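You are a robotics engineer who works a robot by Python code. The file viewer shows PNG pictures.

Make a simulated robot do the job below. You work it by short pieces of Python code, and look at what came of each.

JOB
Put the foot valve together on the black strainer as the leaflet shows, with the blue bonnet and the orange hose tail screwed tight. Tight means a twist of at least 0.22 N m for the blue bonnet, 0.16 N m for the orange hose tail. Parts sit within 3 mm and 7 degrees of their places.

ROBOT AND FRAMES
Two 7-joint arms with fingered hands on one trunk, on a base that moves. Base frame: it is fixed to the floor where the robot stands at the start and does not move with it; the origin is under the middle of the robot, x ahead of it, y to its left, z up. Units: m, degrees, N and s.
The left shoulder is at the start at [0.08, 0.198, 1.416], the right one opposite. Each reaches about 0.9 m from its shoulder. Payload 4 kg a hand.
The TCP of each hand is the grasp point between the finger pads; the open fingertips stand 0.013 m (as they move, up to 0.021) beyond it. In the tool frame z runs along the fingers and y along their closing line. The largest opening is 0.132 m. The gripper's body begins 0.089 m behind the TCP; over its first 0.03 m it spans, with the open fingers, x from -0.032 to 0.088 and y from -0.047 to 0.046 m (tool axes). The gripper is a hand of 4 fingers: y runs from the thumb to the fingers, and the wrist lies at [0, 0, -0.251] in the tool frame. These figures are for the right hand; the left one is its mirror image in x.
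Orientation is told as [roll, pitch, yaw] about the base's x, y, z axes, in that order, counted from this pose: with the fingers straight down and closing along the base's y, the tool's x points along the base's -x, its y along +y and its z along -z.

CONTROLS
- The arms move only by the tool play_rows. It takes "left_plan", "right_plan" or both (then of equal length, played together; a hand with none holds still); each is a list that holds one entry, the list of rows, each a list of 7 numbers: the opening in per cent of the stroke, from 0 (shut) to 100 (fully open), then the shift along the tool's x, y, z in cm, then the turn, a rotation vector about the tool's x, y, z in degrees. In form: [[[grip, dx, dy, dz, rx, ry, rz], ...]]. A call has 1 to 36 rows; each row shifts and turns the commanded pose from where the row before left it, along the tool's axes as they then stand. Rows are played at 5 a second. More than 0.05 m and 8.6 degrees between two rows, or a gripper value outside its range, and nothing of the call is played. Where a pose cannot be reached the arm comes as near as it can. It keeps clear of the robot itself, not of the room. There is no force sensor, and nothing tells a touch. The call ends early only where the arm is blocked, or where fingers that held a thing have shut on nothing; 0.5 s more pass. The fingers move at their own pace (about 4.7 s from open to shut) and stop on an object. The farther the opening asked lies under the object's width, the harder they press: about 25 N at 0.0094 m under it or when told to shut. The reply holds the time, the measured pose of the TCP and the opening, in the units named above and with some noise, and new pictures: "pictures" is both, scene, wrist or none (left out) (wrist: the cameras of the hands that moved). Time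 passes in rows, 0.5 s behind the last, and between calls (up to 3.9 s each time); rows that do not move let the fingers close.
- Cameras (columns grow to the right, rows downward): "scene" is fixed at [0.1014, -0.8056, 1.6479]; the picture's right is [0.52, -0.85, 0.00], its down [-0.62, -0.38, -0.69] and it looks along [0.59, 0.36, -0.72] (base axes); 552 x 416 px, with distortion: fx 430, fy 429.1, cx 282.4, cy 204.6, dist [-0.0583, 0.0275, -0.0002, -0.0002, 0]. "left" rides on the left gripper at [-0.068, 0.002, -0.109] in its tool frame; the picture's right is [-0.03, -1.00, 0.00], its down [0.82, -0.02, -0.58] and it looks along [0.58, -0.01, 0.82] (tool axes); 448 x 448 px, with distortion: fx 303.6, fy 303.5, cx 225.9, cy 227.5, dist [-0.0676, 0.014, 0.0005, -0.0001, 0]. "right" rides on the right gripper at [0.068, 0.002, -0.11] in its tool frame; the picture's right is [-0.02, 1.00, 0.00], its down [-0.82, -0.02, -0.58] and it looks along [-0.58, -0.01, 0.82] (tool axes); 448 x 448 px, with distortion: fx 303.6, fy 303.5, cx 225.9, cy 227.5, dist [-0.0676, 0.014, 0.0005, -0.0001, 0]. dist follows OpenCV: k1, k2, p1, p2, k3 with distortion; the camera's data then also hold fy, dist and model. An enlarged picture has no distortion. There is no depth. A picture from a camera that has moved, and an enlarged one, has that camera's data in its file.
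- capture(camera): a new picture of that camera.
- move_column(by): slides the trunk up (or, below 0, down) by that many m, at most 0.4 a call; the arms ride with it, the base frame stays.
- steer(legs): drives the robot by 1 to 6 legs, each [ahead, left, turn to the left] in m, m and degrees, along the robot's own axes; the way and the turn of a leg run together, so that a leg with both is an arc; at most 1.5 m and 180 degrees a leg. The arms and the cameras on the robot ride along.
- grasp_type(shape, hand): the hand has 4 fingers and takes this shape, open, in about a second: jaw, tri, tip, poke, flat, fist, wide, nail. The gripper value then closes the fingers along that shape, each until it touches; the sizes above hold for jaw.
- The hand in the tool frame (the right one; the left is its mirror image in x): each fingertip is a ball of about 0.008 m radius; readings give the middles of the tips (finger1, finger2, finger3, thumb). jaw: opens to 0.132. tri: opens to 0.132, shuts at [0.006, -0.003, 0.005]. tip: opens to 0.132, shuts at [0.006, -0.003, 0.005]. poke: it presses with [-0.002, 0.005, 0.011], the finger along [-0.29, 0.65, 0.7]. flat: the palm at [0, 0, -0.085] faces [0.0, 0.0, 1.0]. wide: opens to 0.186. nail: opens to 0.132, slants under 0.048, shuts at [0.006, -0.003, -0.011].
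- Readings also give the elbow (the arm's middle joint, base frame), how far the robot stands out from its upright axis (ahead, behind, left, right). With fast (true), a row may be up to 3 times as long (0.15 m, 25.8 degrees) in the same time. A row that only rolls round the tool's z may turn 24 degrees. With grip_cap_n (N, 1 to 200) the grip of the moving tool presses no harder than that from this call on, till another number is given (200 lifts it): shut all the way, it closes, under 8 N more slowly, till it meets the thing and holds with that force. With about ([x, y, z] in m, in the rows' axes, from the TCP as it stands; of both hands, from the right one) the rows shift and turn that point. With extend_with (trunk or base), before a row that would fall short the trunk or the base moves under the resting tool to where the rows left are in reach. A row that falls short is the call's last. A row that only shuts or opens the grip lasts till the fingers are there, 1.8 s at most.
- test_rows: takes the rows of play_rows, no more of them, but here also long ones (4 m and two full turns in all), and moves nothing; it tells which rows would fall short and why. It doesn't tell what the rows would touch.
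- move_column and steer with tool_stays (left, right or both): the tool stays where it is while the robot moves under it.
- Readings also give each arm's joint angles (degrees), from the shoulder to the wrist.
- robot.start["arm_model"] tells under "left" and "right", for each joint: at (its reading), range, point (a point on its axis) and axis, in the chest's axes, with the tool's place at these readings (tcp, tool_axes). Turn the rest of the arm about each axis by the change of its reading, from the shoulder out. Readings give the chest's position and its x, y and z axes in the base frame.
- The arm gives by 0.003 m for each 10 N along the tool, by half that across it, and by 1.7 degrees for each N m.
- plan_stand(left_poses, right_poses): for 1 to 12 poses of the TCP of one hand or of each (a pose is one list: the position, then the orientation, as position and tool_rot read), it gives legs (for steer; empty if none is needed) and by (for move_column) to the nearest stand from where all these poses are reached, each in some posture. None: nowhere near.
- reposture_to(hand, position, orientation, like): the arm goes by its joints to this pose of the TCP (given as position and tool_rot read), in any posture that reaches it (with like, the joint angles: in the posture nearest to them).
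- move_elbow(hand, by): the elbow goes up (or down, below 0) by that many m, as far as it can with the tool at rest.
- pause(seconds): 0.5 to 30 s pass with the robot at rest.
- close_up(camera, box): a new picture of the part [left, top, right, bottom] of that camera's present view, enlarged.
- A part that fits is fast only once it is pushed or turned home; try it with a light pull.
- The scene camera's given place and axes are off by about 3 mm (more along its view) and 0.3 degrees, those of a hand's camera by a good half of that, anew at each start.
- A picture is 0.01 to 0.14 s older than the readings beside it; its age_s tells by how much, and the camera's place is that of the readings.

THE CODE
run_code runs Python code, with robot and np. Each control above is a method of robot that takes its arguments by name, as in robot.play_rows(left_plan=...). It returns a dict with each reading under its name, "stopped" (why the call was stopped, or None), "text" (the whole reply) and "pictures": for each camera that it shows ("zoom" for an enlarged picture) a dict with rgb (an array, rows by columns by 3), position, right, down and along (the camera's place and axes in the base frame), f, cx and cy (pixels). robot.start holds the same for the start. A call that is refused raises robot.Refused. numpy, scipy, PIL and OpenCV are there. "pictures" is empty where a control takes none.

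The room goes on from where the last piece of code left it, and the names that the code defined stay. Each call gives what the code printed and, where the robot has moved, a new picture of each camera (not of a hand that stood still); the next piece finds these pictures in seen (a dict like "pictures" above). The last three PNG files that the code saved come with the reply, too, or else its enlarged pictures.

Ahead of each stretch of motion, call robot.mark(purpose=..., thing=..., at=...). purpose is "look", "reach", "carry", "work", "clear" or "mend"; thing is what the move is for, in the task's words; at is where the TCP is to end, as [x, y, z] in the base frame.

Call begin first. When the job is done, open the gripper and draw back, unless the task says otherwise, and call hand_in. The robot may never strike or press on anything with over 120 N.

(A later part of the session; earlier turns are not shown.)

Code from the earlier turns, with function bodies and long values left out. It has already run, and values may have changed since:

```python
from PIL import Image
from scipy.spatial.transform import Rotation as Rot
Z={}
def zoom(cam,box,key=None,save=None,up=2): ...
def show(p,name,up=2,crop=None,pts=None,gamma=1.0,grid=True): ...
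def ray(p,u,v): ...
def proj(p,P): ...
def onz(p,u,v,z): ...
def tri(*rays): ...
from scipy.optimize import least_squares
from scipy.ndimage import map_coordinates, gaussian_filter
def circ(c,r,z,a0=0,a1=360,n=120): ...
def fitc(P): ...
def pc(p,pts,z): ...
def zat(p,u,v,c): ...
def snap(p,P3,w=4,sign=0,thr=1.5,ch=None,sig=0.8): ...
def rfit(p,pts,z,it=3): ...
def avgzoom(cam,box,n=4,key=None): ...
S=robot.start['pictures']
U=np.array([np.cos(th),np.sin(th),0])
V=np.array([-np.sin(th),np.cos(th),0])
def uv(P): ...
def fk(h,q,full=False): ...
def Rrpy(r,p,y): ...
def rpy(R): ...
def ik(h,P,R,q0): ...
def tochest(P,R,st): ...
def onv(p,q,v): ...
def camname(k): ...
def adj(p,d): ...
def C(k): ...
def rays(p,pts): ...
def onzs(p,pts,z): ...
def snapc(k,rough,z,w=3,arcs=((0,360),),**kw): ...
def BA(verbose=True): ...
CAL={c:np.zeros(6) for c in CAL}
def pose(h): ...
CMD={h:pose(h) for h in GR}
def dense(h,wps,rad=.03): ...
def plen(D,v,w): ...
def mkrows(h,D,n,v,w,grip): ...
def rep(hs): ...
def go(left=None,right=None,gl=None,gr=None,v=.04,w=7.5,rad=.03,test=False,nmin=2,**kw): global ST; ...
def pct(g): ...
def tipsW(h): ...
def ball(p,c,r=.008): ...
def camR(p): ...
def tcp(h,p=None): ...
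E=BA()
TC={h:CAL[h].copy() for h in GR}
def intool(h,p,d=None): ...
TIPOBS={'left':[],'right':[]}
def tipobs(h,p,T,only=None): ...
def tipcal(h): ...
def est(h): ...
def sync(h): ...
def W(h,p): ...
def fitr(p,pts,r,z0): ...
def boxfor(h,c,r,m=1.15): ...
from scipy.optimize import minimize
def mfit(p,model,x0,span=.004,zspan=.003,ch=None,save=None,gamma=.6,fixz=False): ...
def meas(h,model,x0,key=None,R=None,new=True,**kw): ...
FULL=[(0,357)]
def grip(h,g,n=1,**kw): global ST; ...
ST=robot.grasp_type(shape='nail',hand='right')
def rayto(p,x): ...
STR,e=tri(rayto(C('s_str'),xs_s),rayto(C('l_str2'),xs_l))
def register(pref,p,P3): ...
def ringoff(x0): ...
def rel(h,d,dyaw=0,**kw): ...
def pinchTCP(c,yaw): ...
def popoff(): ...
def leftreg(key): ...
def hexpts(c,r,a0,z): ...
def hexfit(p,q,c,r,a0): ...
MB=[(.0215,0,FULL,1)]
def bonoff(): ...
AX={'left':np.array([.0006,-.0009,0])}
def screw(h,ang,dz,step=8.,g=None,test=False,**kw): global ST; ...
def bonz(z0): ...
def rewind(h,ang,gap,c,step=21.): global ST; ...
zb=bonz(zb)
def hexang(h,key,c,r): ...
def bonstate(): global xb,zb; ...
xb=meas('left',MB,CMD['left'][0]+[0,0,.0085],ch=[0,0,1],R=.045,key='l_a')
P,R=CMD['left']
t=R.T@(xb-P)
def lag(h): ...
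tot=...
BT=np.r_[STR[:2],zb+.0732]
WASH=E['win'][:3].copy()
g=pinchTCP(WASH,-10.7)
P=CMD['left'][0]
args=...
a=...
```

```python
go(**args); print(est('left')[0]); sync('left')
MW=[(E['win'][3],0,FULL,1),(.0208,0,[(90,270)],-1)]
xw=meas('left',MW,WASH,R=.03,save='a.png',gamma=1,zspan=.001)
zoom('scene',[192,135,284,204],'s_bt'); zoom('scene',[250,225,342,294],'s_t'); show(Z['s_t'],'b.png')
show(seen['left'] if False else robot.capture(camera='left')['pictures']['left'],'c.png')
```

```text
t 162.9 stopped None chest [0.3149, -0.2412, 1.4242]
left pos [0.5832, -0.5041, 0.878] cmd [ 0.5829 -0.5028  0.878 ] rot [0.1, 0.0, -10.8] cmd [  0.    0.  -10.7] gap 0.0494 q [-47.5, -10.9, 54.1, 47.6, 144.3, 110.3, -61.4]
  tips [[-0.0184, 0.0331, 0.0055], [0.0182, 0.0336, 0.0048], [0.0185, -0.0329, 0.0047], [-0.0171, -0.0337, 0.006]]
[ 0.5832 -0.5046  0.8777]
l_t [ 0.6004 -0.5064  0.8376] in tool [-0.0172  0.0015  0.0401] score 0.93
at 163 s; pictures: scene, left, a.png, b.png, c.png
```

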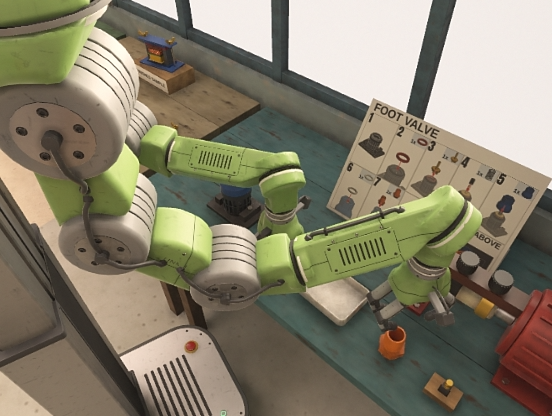

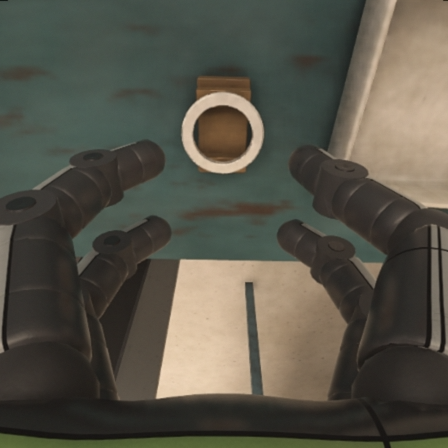

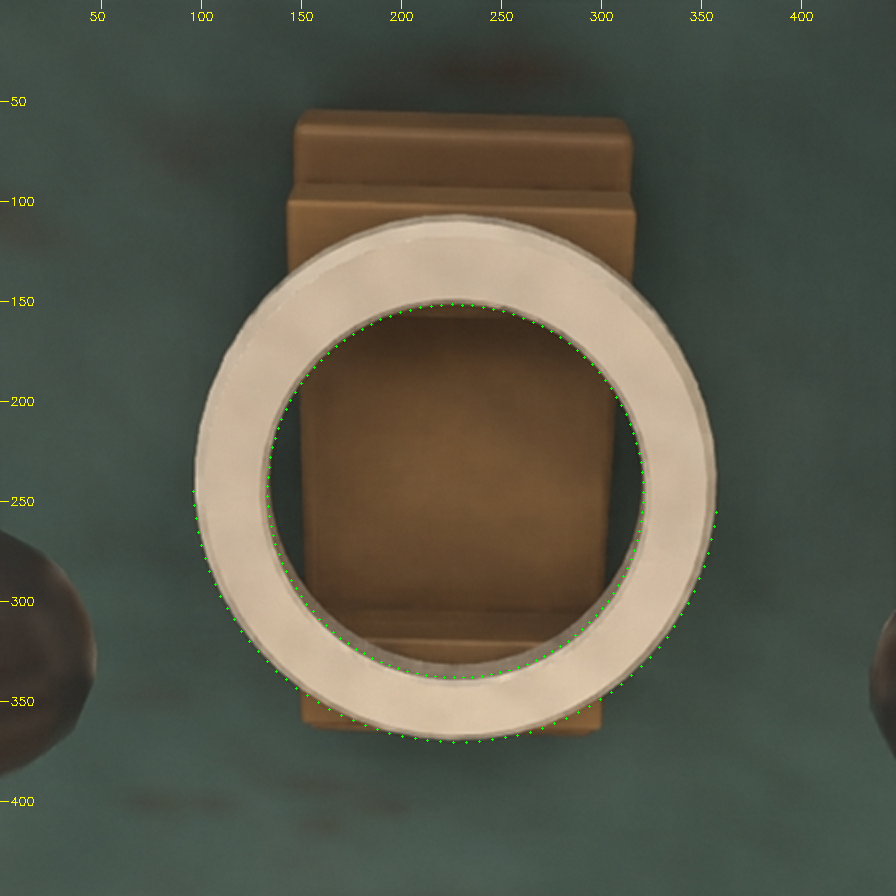

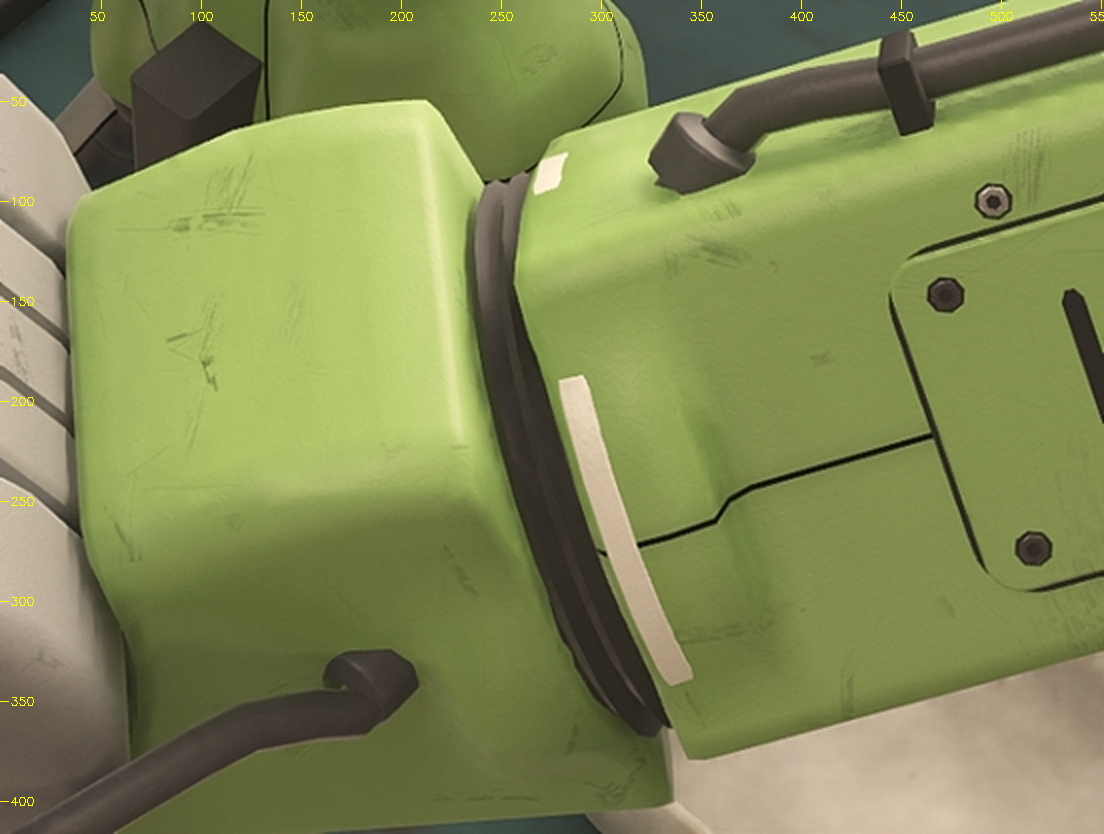

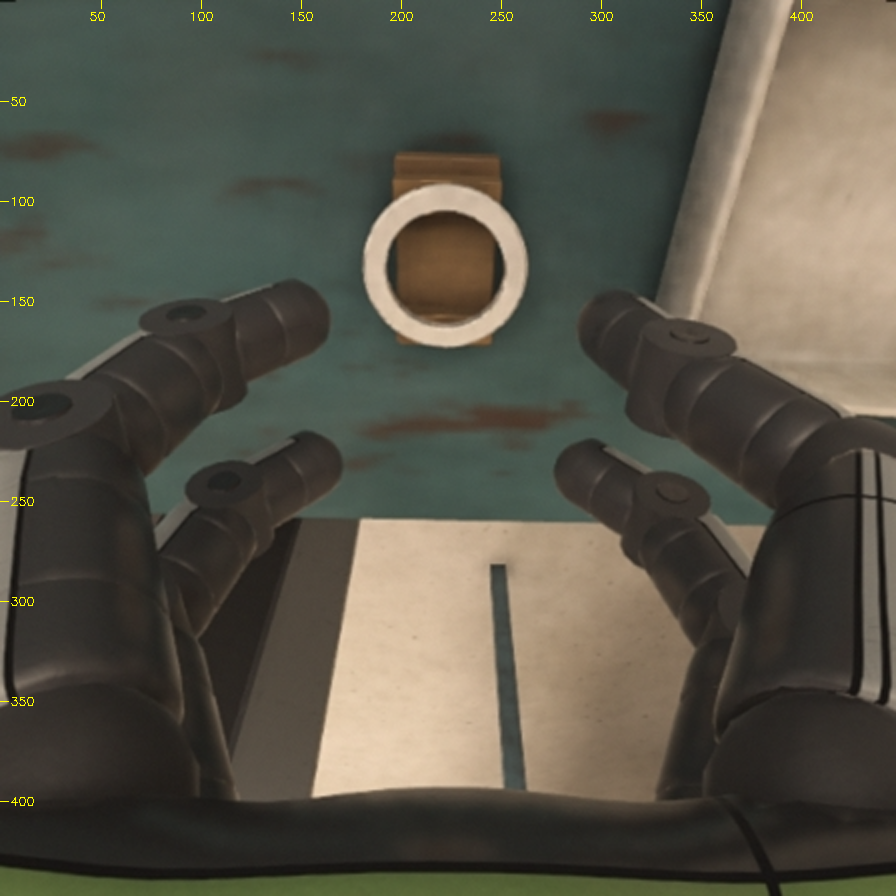

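```python
ims=[]
Tn=np.array([[-.018,.0329,.005],[.018,.0329,.005],[.018,-.0329,.005],[-.018,-.0329,.005]]); T=(np.array(ST['left_fingertips'])+2*Tn)/3
for i,c in enumerate(T):
    u=proj(intool('left',S['left']),c)[0]; p=zoom('left',[u[0]-40,u[1]-40,u[0]+40,u[1]+40]); o=tipobs('left',p,T,i); TIPOBS['left']+=o
    pts=[(a,b,(255,0,0)) for a,b in (o[0][2] if o else [])]+[(a,b,(0,255,0)) for a,b in ball(intool('left',p),c)]
    show(p,'t.png',up=1,gamma=.5,pts=pts,grid=False); ims.append(np.array(Image.open('t.png')))
Image.fromarray(np.vstack([np.hstack([ims[0],ims[3]]),np.hstack([ims[1],ims[2]])])).save('a.png')
import os; os.remove('t.png')
old=TC['left'].copy(); tipcal('left'); print(intool('left',S['left'],CAL['left'])['position'])
MW=[(E['win'][3],0,FULL,1),(.0206,0,[(90,270)],-1)]
xw=meas('left',MW,WASH,R=.03,gamma=1,zspan=.001)
```

```text
left [ 0.0005  0.0011 -0.0003 -0.0006  0.001   0.0001  0.008 ] 6.064605415592335 [-0.0673  0.0013 -0.1103] 8
[-0.0664  0.0007 -0.1096]
l_t [ 0.6006 -0.5061  0.8383] in tool [-0.0174  0.0017  0.0394] score 0.98
at 163 s; pictures: a.png
```

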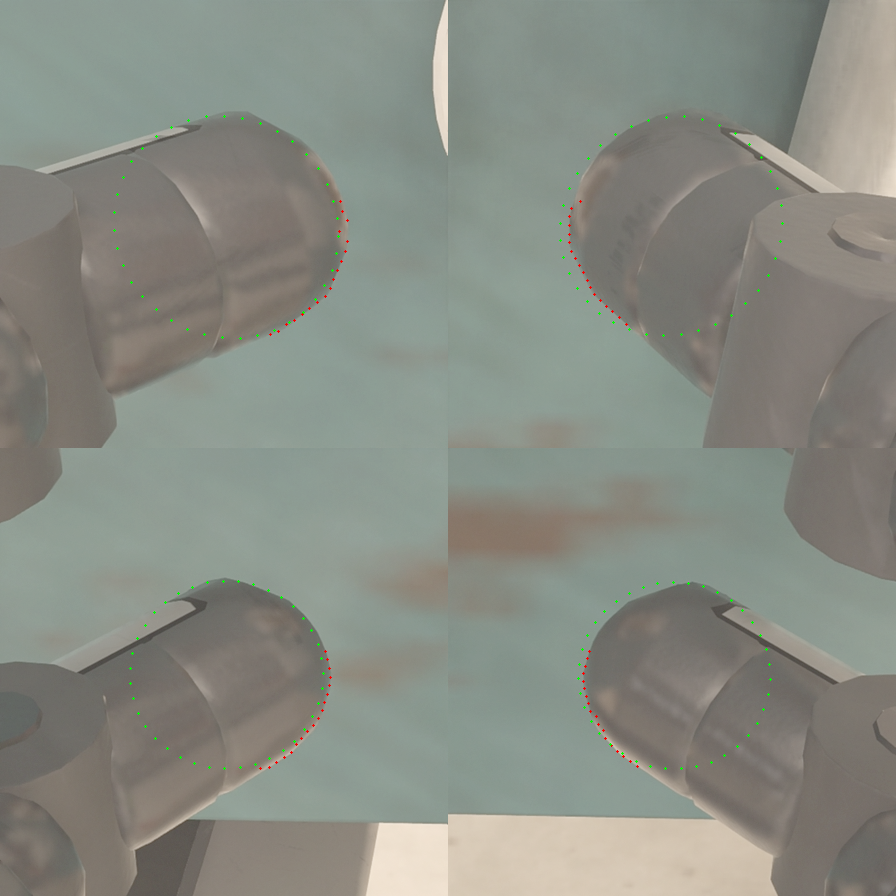

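```python
g=pinchTCP(xw,-10.7); print(g-CMD['left'][0][:2])
go(left=[[*g,xw[2]+.0045,-10.7]],v=.011)
print(est('left')[0])
xw=meas('left',MW,xw,R=.038,gamma=1,zspan=.001,save='a.png')
```

```text
[-0.0003  0.0018]
t 164.4 stopped None chest [0.3149, -0.2409, 1.4242]
left pos [0.5815, -0.5009, 0.8408] cmd [ 0.5829 -0.5028  0.8428] rot [0.1, 0.0, -10.8] cmd [  0.    0.  -10.7] gap 0.0494 q [-47.6, -8.4, 48.1, 46.1, 147.6, 103.4, -57.9]
  tips [[-0.0184, 0.0331, 0.0055], [0.0182, 0.0336, 0.0048], [0.0185, -0.0329, 0.0047], [-0.0171, -0.0337, 0.006]]
[ 0.5819 -0.5009  0.8406]
l_t [ 0.6017 -0.5072  0.8393] in tool [-0.0193 -0.0008  0.0035] score 0.97
at 164 s; pictures: scene, left, a.png
```

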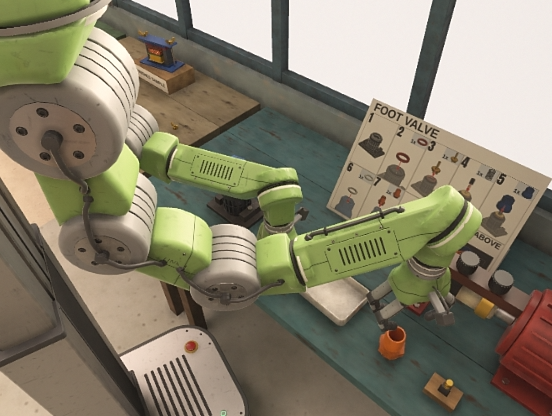

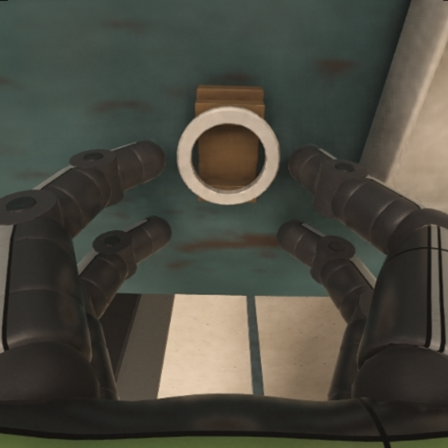

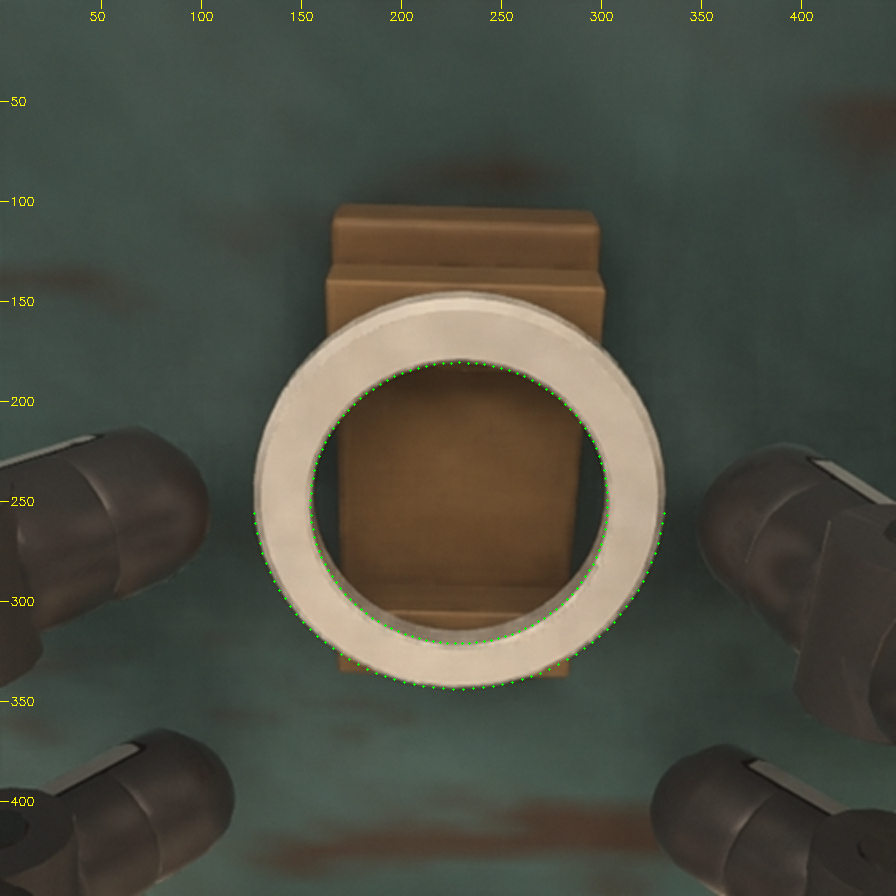

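```python
rel('left',U*.0006+[0,-.0002,.0005],g=pct(.031),nmin=4,grip_cap_n=5)
print(est('left')[0])
xw=meas('left',MW,xw,R=.038,gamma=1,zspan=.001,save='a.png')
```

```text
t 166.1 stopped None chest [0.3149, -0.2409, 1.4242]
left pos [0.5822, -0.5017, 0.8412] cmd [ 0.5835 -0.5031  0.8433] rot [0.1, 0.0, -10.8] cmd [  0.    0.  -10.7] gap 0.0331 q [-47.6, -8.1, 48.0, 45.9, 147.7, 103.4, -57.9]
  tips [[-0.0178, 0.0274, 0.0048], [0.0184, 0.0167, 0.0032], [0.0173, -0.0181, 0.0029], [-0.0183, -0.025, 0.0054]]
[ 0.5823 -0.5024  0.8415]
l_t [ 0.603  -0.506   0.8395] in tool [-0.0197  0.0008  0.0039] score 0.91
at 166 s; pictures: scene, left, a.png
```

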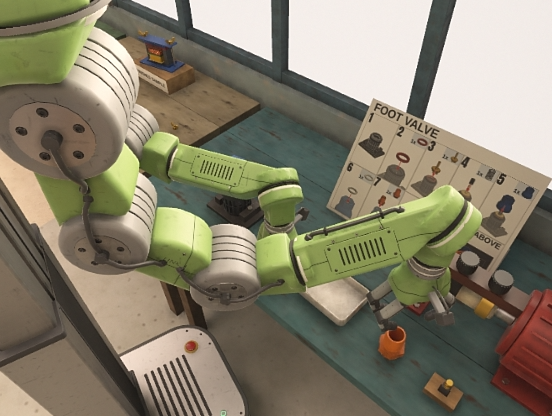

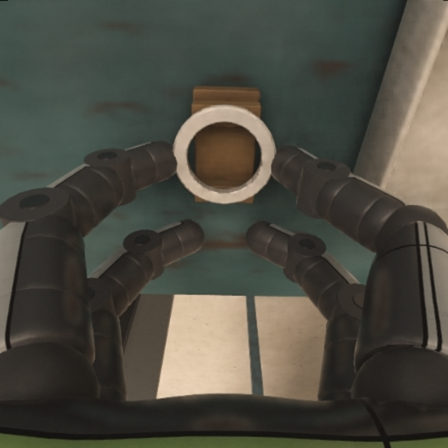

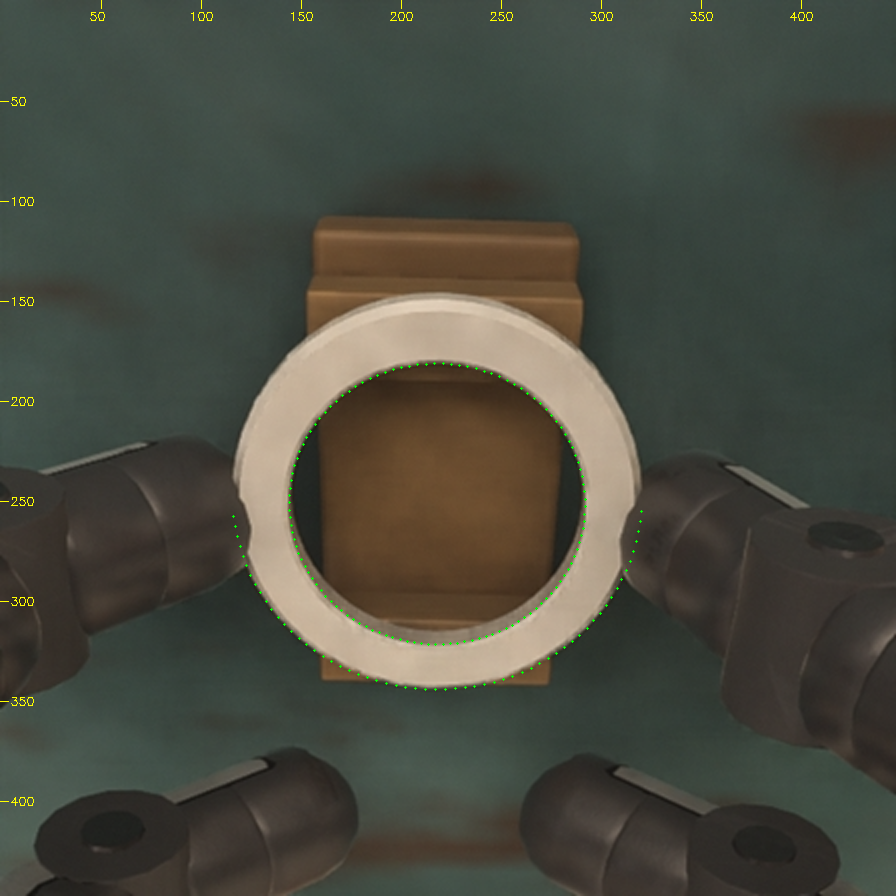

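```python
g=(BT-Rrpy(0,0,33)@np.array([-.0197,.0008,0]))[:2]
robot.mark(purpose='carry',thing='white washer',at=[float(g[0]),float(g[1]),.992])
rel('left',[0,0,.022],v=.007)
xw=meas('left',MW,xw+[0,0,.022],R=.038,gamma=1,zspan=.001,save='a.png')
```

```text
t 167.6 stopped None chest [0.3149, -0.2411, 1.4242]
left pos [0.5821, -0.5035, 0.866] cmd [ 0.5835 -0.5031  0.8653] rot [0.0, 0.0, -10.8] cmd [  0.    0.  -10.7] gap 0.0331 q [-47.6, -10.2, 51.9, 47.5, 145.4, 108.1, -60.2]
  tips [[-0.0179, 0.0265, 0.0062], [0.0184, 0.0167, 0.0032], [0.0173, -0.0181, 0.0029], [-0.0183, -0.025, 0.0054]]
l_t [ 0.6034 -0.506   0.862 ] in tool [-0.0201  0.0008  0.0034] score 0.86
at 168 s; pictures: scene, left, a.png
```

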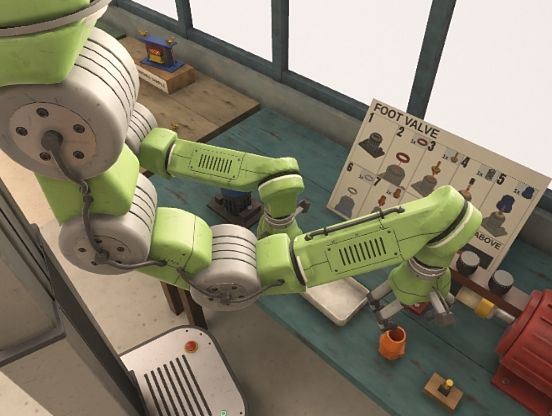

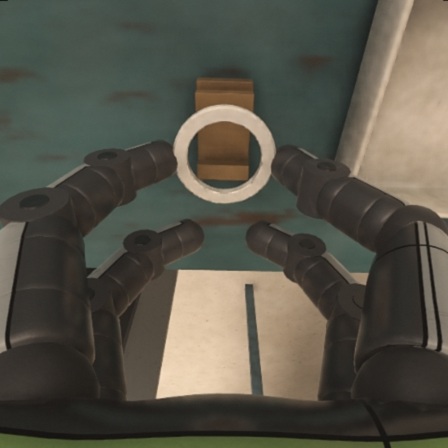

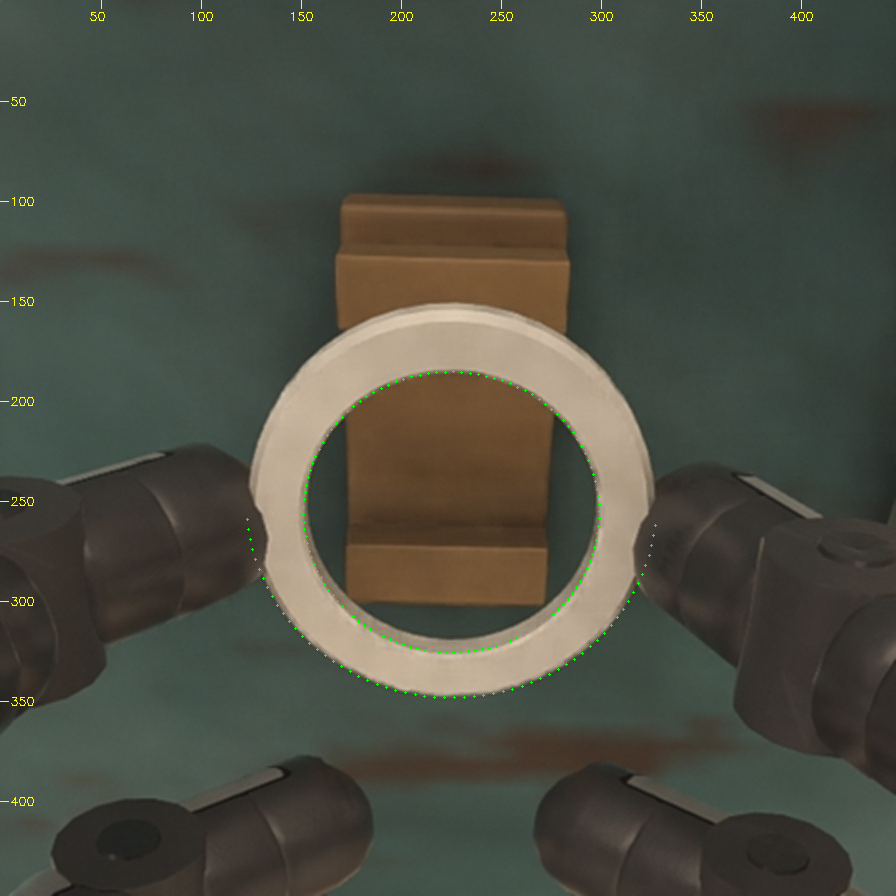

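```python
def tiltfit(p,x0,save=None):
    va=np.degrees(np.arctan2(*(p['position'][:2]-x0[:2])[::-1]))
    arcs=[(E['win'][3],-80,80,1),(E['win'][3],100,260,1),(.0206,125,235,-1),(.0206,55,80,-1),(.0206,280,305,-1)]
    obs=[(r,snap(p,circ(x0,r,x0[2],va+a,va+b,int((b-a)/3)),w=3.5,sign=s,thr=1.5,ch=[1,0,0]).reshape(-1,2)) for r,a,b,s in arcs]
    def res(x):
        n=np.r_[x[3]*50,x[4]*50,1]; out=[]
        for r,q in obs:
            d=rays(p,q); X=p['position']+d*(((x[:3]-p['position'])@n)/(d@n))[:,None]; out.append(np.linalg.norm(X-x[:3],axis=1)-r)
        return np.concatenate(out)*2e4
    s=least_squares(res,np.r_[x0,0,0],x_scale=1e-3,loss='soft_l1'); P,R=CMD['left']; n=np.r_[s.x[3:]*50,1]
    print('centre',s.x[:3],'tool',R.T@(s.x[:3]-P),'normal in tool (deg)',np.degrees(R.T@n)[:2],s.fun.std()/20); return s.x[:3]
tiltfit(W('left',Z['l_t']),xw); show(Z['l_t'],'a.png',up=4,crop=(110,140,340,360),gamma=1.3)
```

```text
centre [ 0.6032 -0.506   0.8612] tool [-0.0199  0.0008  0.0041] normal in tool (deg) [-0.803 -0.122] 0.15935661232933648
at 168 s; pictures: a.png
```

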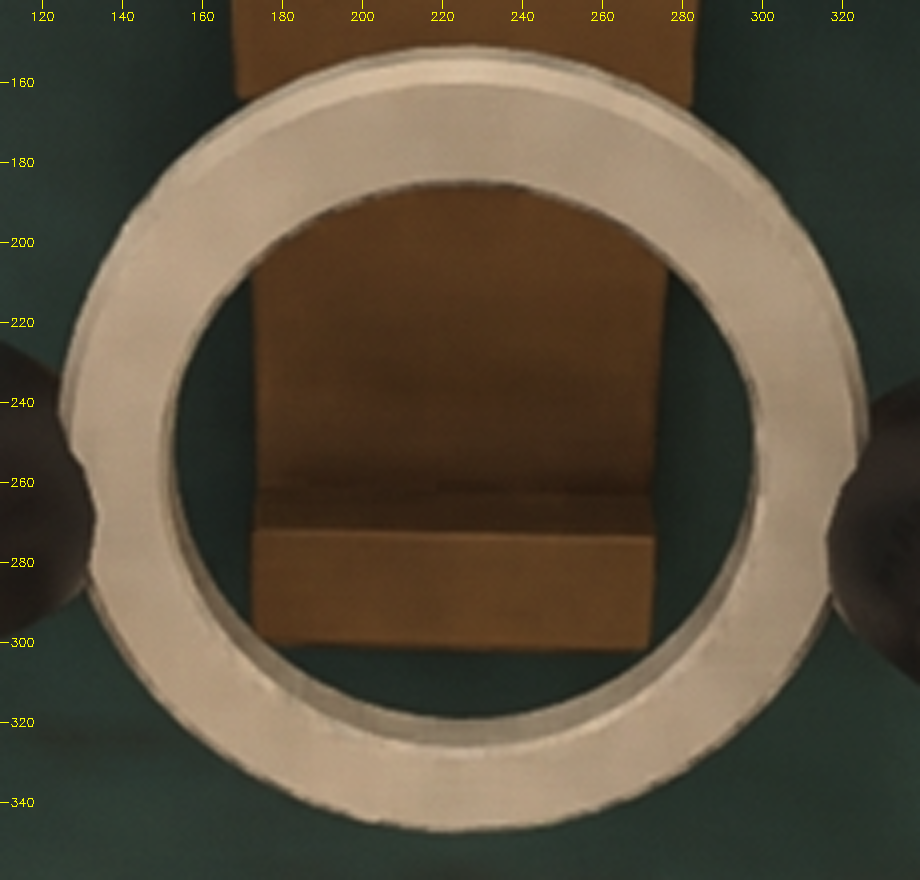

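```python
sync('left')
go(left=[[.612,-.45,1.012,8],[*g,1.012,33],[*g,1.0,33]],v=.014,w=4,rad=.05)
if not ST['stopped']:
    print(est('left')[0],rpy(est('left')[1])); sync('left'); P,R=CMD['left']
    xw=meas('left',MW,P+R@[-.0199,.0008,.004],R=.038,gamma=.8,zspan=.001,save='a.png',key='l_a'); tiltfit(W('left',Z['l_a']),xw)
    zoom('scene',[192,125,284,194],'s_a'); show(Z['s_a'],'b.png',up=4,crop=(130,110,370,340),gamma=.8)
```

```text
t 173.0 stopped None chest [0.3159, -0.2401, 1.4242]
left pos [0.6849, -0.3075, 0.9978] cmd [ 0.6854 -0.3122  1.    ] rot [-0.2, 0.0, 33.0] cmd [ 0.  0. 33.] gap 0.0329 q [-17.2, -49.1, 80.7, 76.4, 127.6, 138.1, -64.7]
  tips [[-0.0176, 0.0272, 0.0056], [0.0184, 0.0167, 0.0032], [0.0173, -0.0181, 0.0029], [-0.0183, -0.025, 0.0054]]
[ 0.6851 -0.3088  0.9984] [-0.1516  0.0276 33.0432]
l_a [ 0.7011 -0.2975  0.9941] in tool [-0.0196  0.0007  0.0043] score 0.89
centre [ 0.7014 -0.2973  0.9946] tool [-0.0199  0.0008  0.0038] normal in tool (deg) [0.4199 0.4477] 0.15516613020375375
at 173 s; pictures: scene, left, a.png, b.png
```

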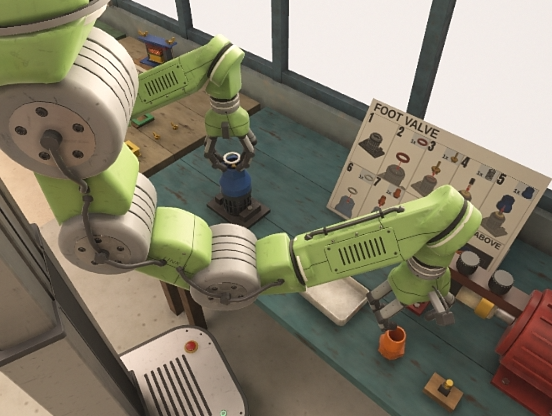

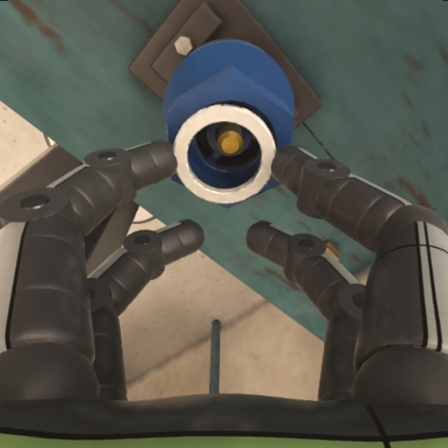

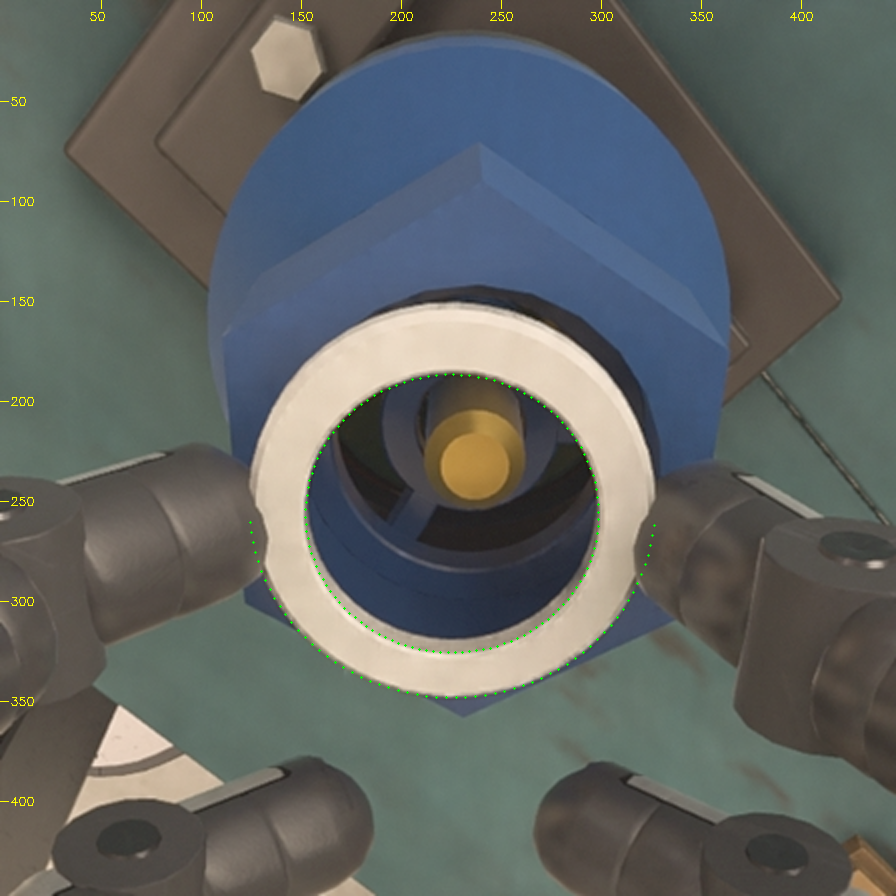

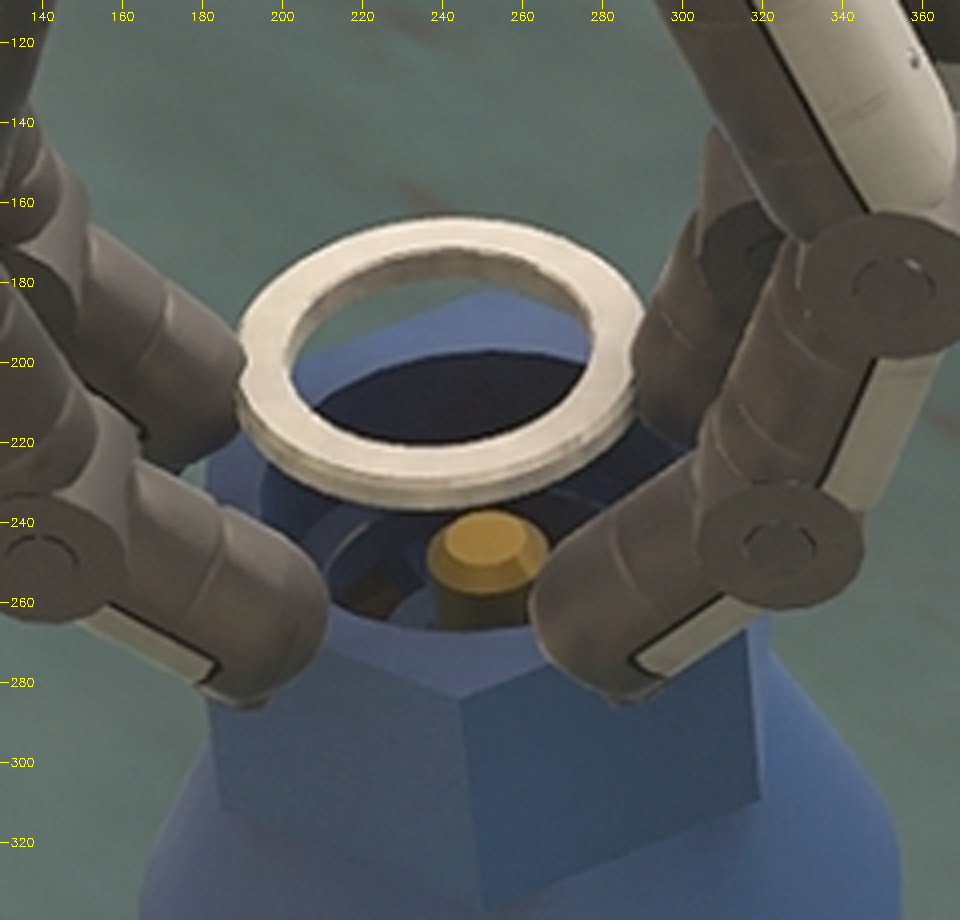

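```python
def hexxy(p,c,r,a0,span=.003,save=None):
    g=np.sqrt(p['rgb'].astype(float)+4); H=hexpts([0,0],r,a0,0); Q=np.vstack([H[i]+np.linspace(.03,.97,30)[:,None]*(H[(i+1)%6]-H[i]) for i in range(6)]); T=np.repeat([H[(i+1)%6]-H[i] for i in range(6)],30,0)
    t=proj(p,c+Q+T*.01)-proj(p,c+Q); n=np.c_[t[:,1],-t[:,0]]; n/=np.linalg.norm(n,axis=1)[:,None]
    def mk(sig):
        G=[(gaussian_filter(g[...,k],sig,order=(0,1)),gaussian_filter(g[...,k],sig,order=(1,0))) for k in range(3)]
        def f(x):
            u=proj(p,c+np.r_[x*.001,0]+Q)[:,::-1].T; v=np.array([map_coordinates(a,u,order=1)*n[:,0]+map_coordinates(b,u,order=1)*n[:,1] for a,b in G]); return -np.tanh(np.linalg.norm(v,axis=0)*sig*3).mean()
        return f
    f=mk(2); x=min([np.array([a,b]) for a in np.arange(-span*1e3,span*1e3,.4) for b in np.arange(-span*1e3,span*1e3,.4)],key=f); f=mk(1.2)
    s=minimize(f,x,method='Nelder-Mead',options=dict(initial_simplex=x+np.array([[0,0],[.2,0],[0,.2]]))); X=c+np.r_[s.x*.001,0]
    if save: show(p,save,gamma=.7,pts=proj(p,X+Q))
    return X,-s.fun
BTs,s=mfit(C('s_a'),[(.0215,0,[(-25,25),(150,215)],1)],BT,fixz=True,ch=[0,0,1],span=.002); print(BTs-BT,s)
def washoff():
    P,R=CMD['left']
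    xw=meas('left',MW,P+R@[-.0199,.0008,.004],R=.038,zspan=.001,key='l_a',ch=[1,0,0],fixz=True); pl=W('left',Z['l_a'])
    xh,s=hexxy(pl,BT,.031,33,save='a.png'); pl['position']=pl['position']+BT-xh
    zoom('scene',[192,125,284,194],'s_a'); ps=C('s_a'); ps['position']=ps['position']+BT-BTs
    b,s2=mfit(ps,MW,xw,fixz=True,ch=[1,0,0],save='b.png')
    X,e=tri(rayto(pl,xw+BT-xh),rayto(ps,b)); print('hex',xh-BT,round(s,2),'left only',xw-xh,'scene',b-BT,round(s2,2),'both',X-BT,e[0]); return X-BT
off=washoff()
```

```text
[0.0008 0.0012 0.    ] 0.8744967377114503
l_a [ 0.7012 -0.2974  0.9944] in tool [-0.0197  0.0007  0.004 ] score 0.90
hex [-0.0009  0.0003  0.    ] 0.54 left only [0.0006 0.0031 0.0176] scene [-0.0005  0.0016  0.0176] 0.97 both [0.0004 0.0026 0.0165] 0.0002496351148779205
at 173 s; pictures: a.png, b.png
```

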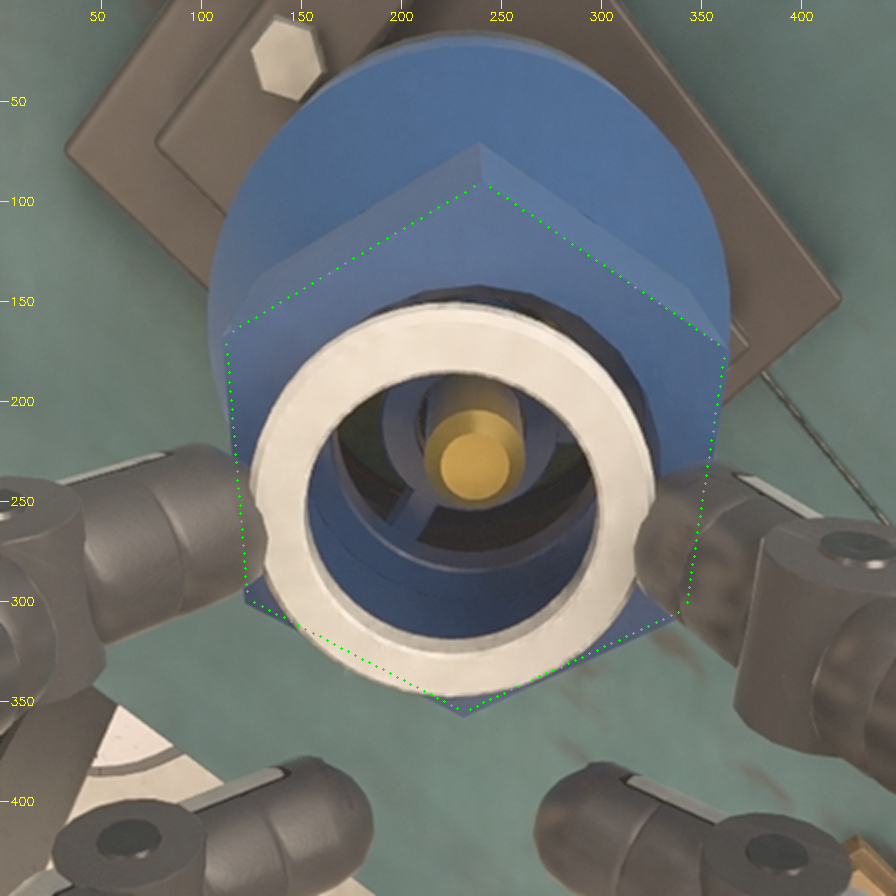

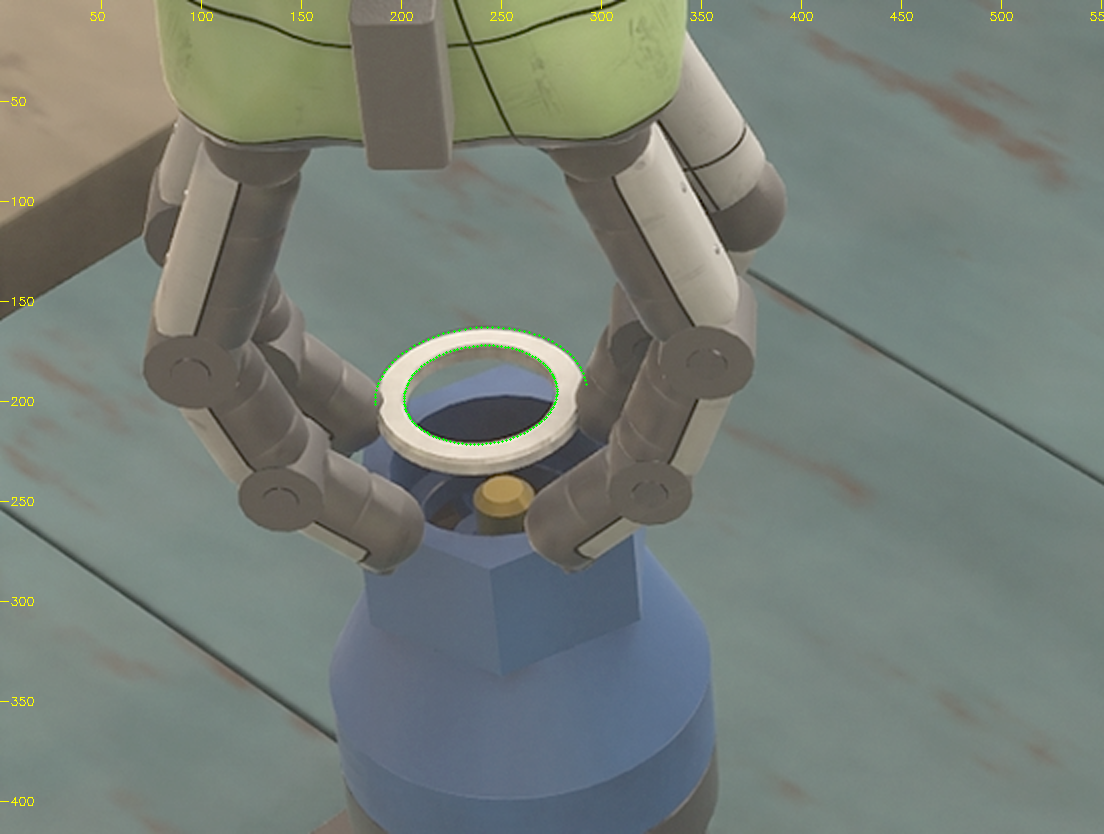

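```python
BT[2]=zat(C('s_a'),*proj(C('s_a'),BTs)[0],STR)[0]; BTs=onz(C('s_a'),*proj(C('s_a'),BTs)[0],BT[2]); print(BT,BTs)
rel('left',[0,-.0016,-.003],v=.003)
off=washoff()
```

```text
[ 0.7015 -0.3008  0.978 ] [ 0.7012 -0.3005  0.978 ]
t 174.2 stopped None chest [0.316, -0.24, 1.4242]
left pos [0.6862, -0.3112, 0.9956] cmd [ 0.6851 -0.3104  0.9954] rot [-0.2, 0.0, 33.0] cmd [-0.2  0.  33. ] gap 0.0331 q [-17.5, -48.1, 79.8, 76.1, 128.0, 137.5, -64.0]
  tips [[-0.0178, 0.0264, 0.0052], [0.0172, 0.0181, 0.0031], [0.0178, -0.0195, 0.0031], [-0.0183, -0.0265, 0.0055]]
l_a [ 0.7014 -0.2994  0.9914] in tool [-0.0196  0.0003  0.004 ] score 0.93
hex [-0.0016  0.0012  0.    ] 0.57 left only [0.0016 0.0001 0.0134] scene [ 0.0006 -0.0012  0.0134] 0.97 both [ 0.0014 -0.0003  0.0124] 0.00022087918965872928
at 174 s; pictures: scene, left, a.png, b.png
```

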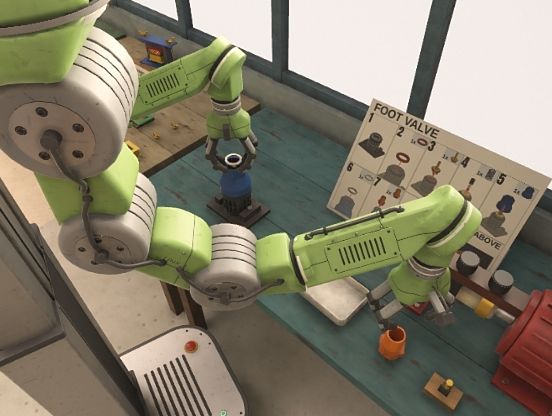

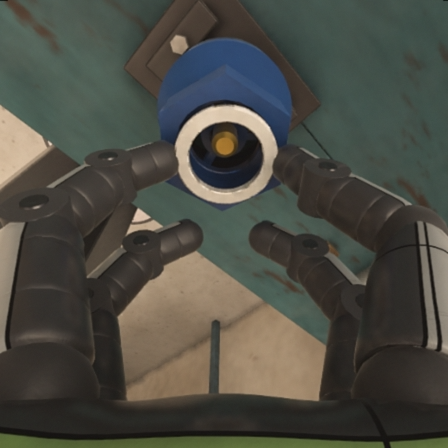

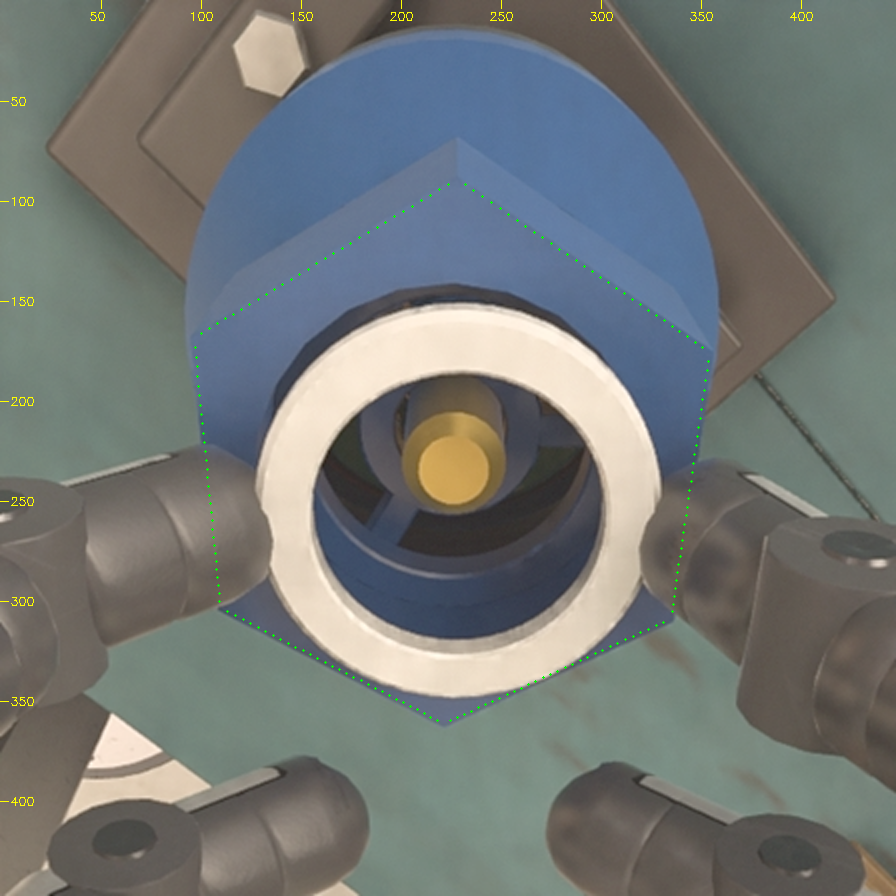

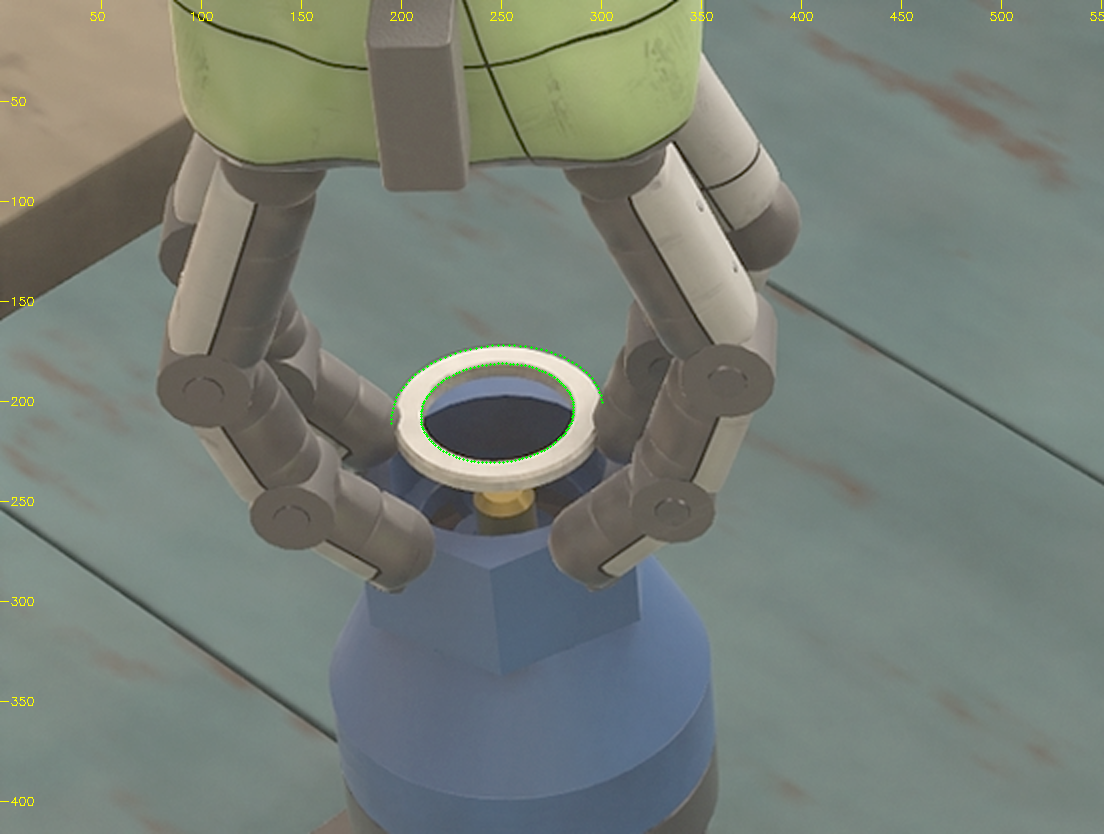

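```python
rel('left',[-.0009,0,-.0002],v=.003)
off=washoff()
```

```text
t 174.9 stopped None chest [0.3159, -0.24, 1.4242]
left pos [0.6848, -0.3108, 0.9953] cmd [ 0.6842 -0.3104  0.9952] rot [-0.2, 0.0, 33.0] cmd [-0.2  0.  33. ] gap 0.0327 q [-17.4, -48.6, 79.9, 76.4, 128.0, 137.6, -64.1]
  tips [[-0.0178, 0.0264, 0.0052], [0.0182, 0.0169, 0.0031], [0.0176, -0.0178, 0.0027], [-0.0176, -0.0258, 0.0052]]
l_a [ 0.7005 -0.2994  0.9912] in tool [-0.0197  0.0003  0.004 ] score 0.92
hex [-0.0015  0.0001  0.    ] 0.69 left only [0.0006 0.0013 0.0132] scene [0.0009 0.0009 0.0132] 0.97 both [0.0007 0.0011 0.0132] 0.0002629350560663389
at 175 s; pictures: scene, a.png, b.png
```

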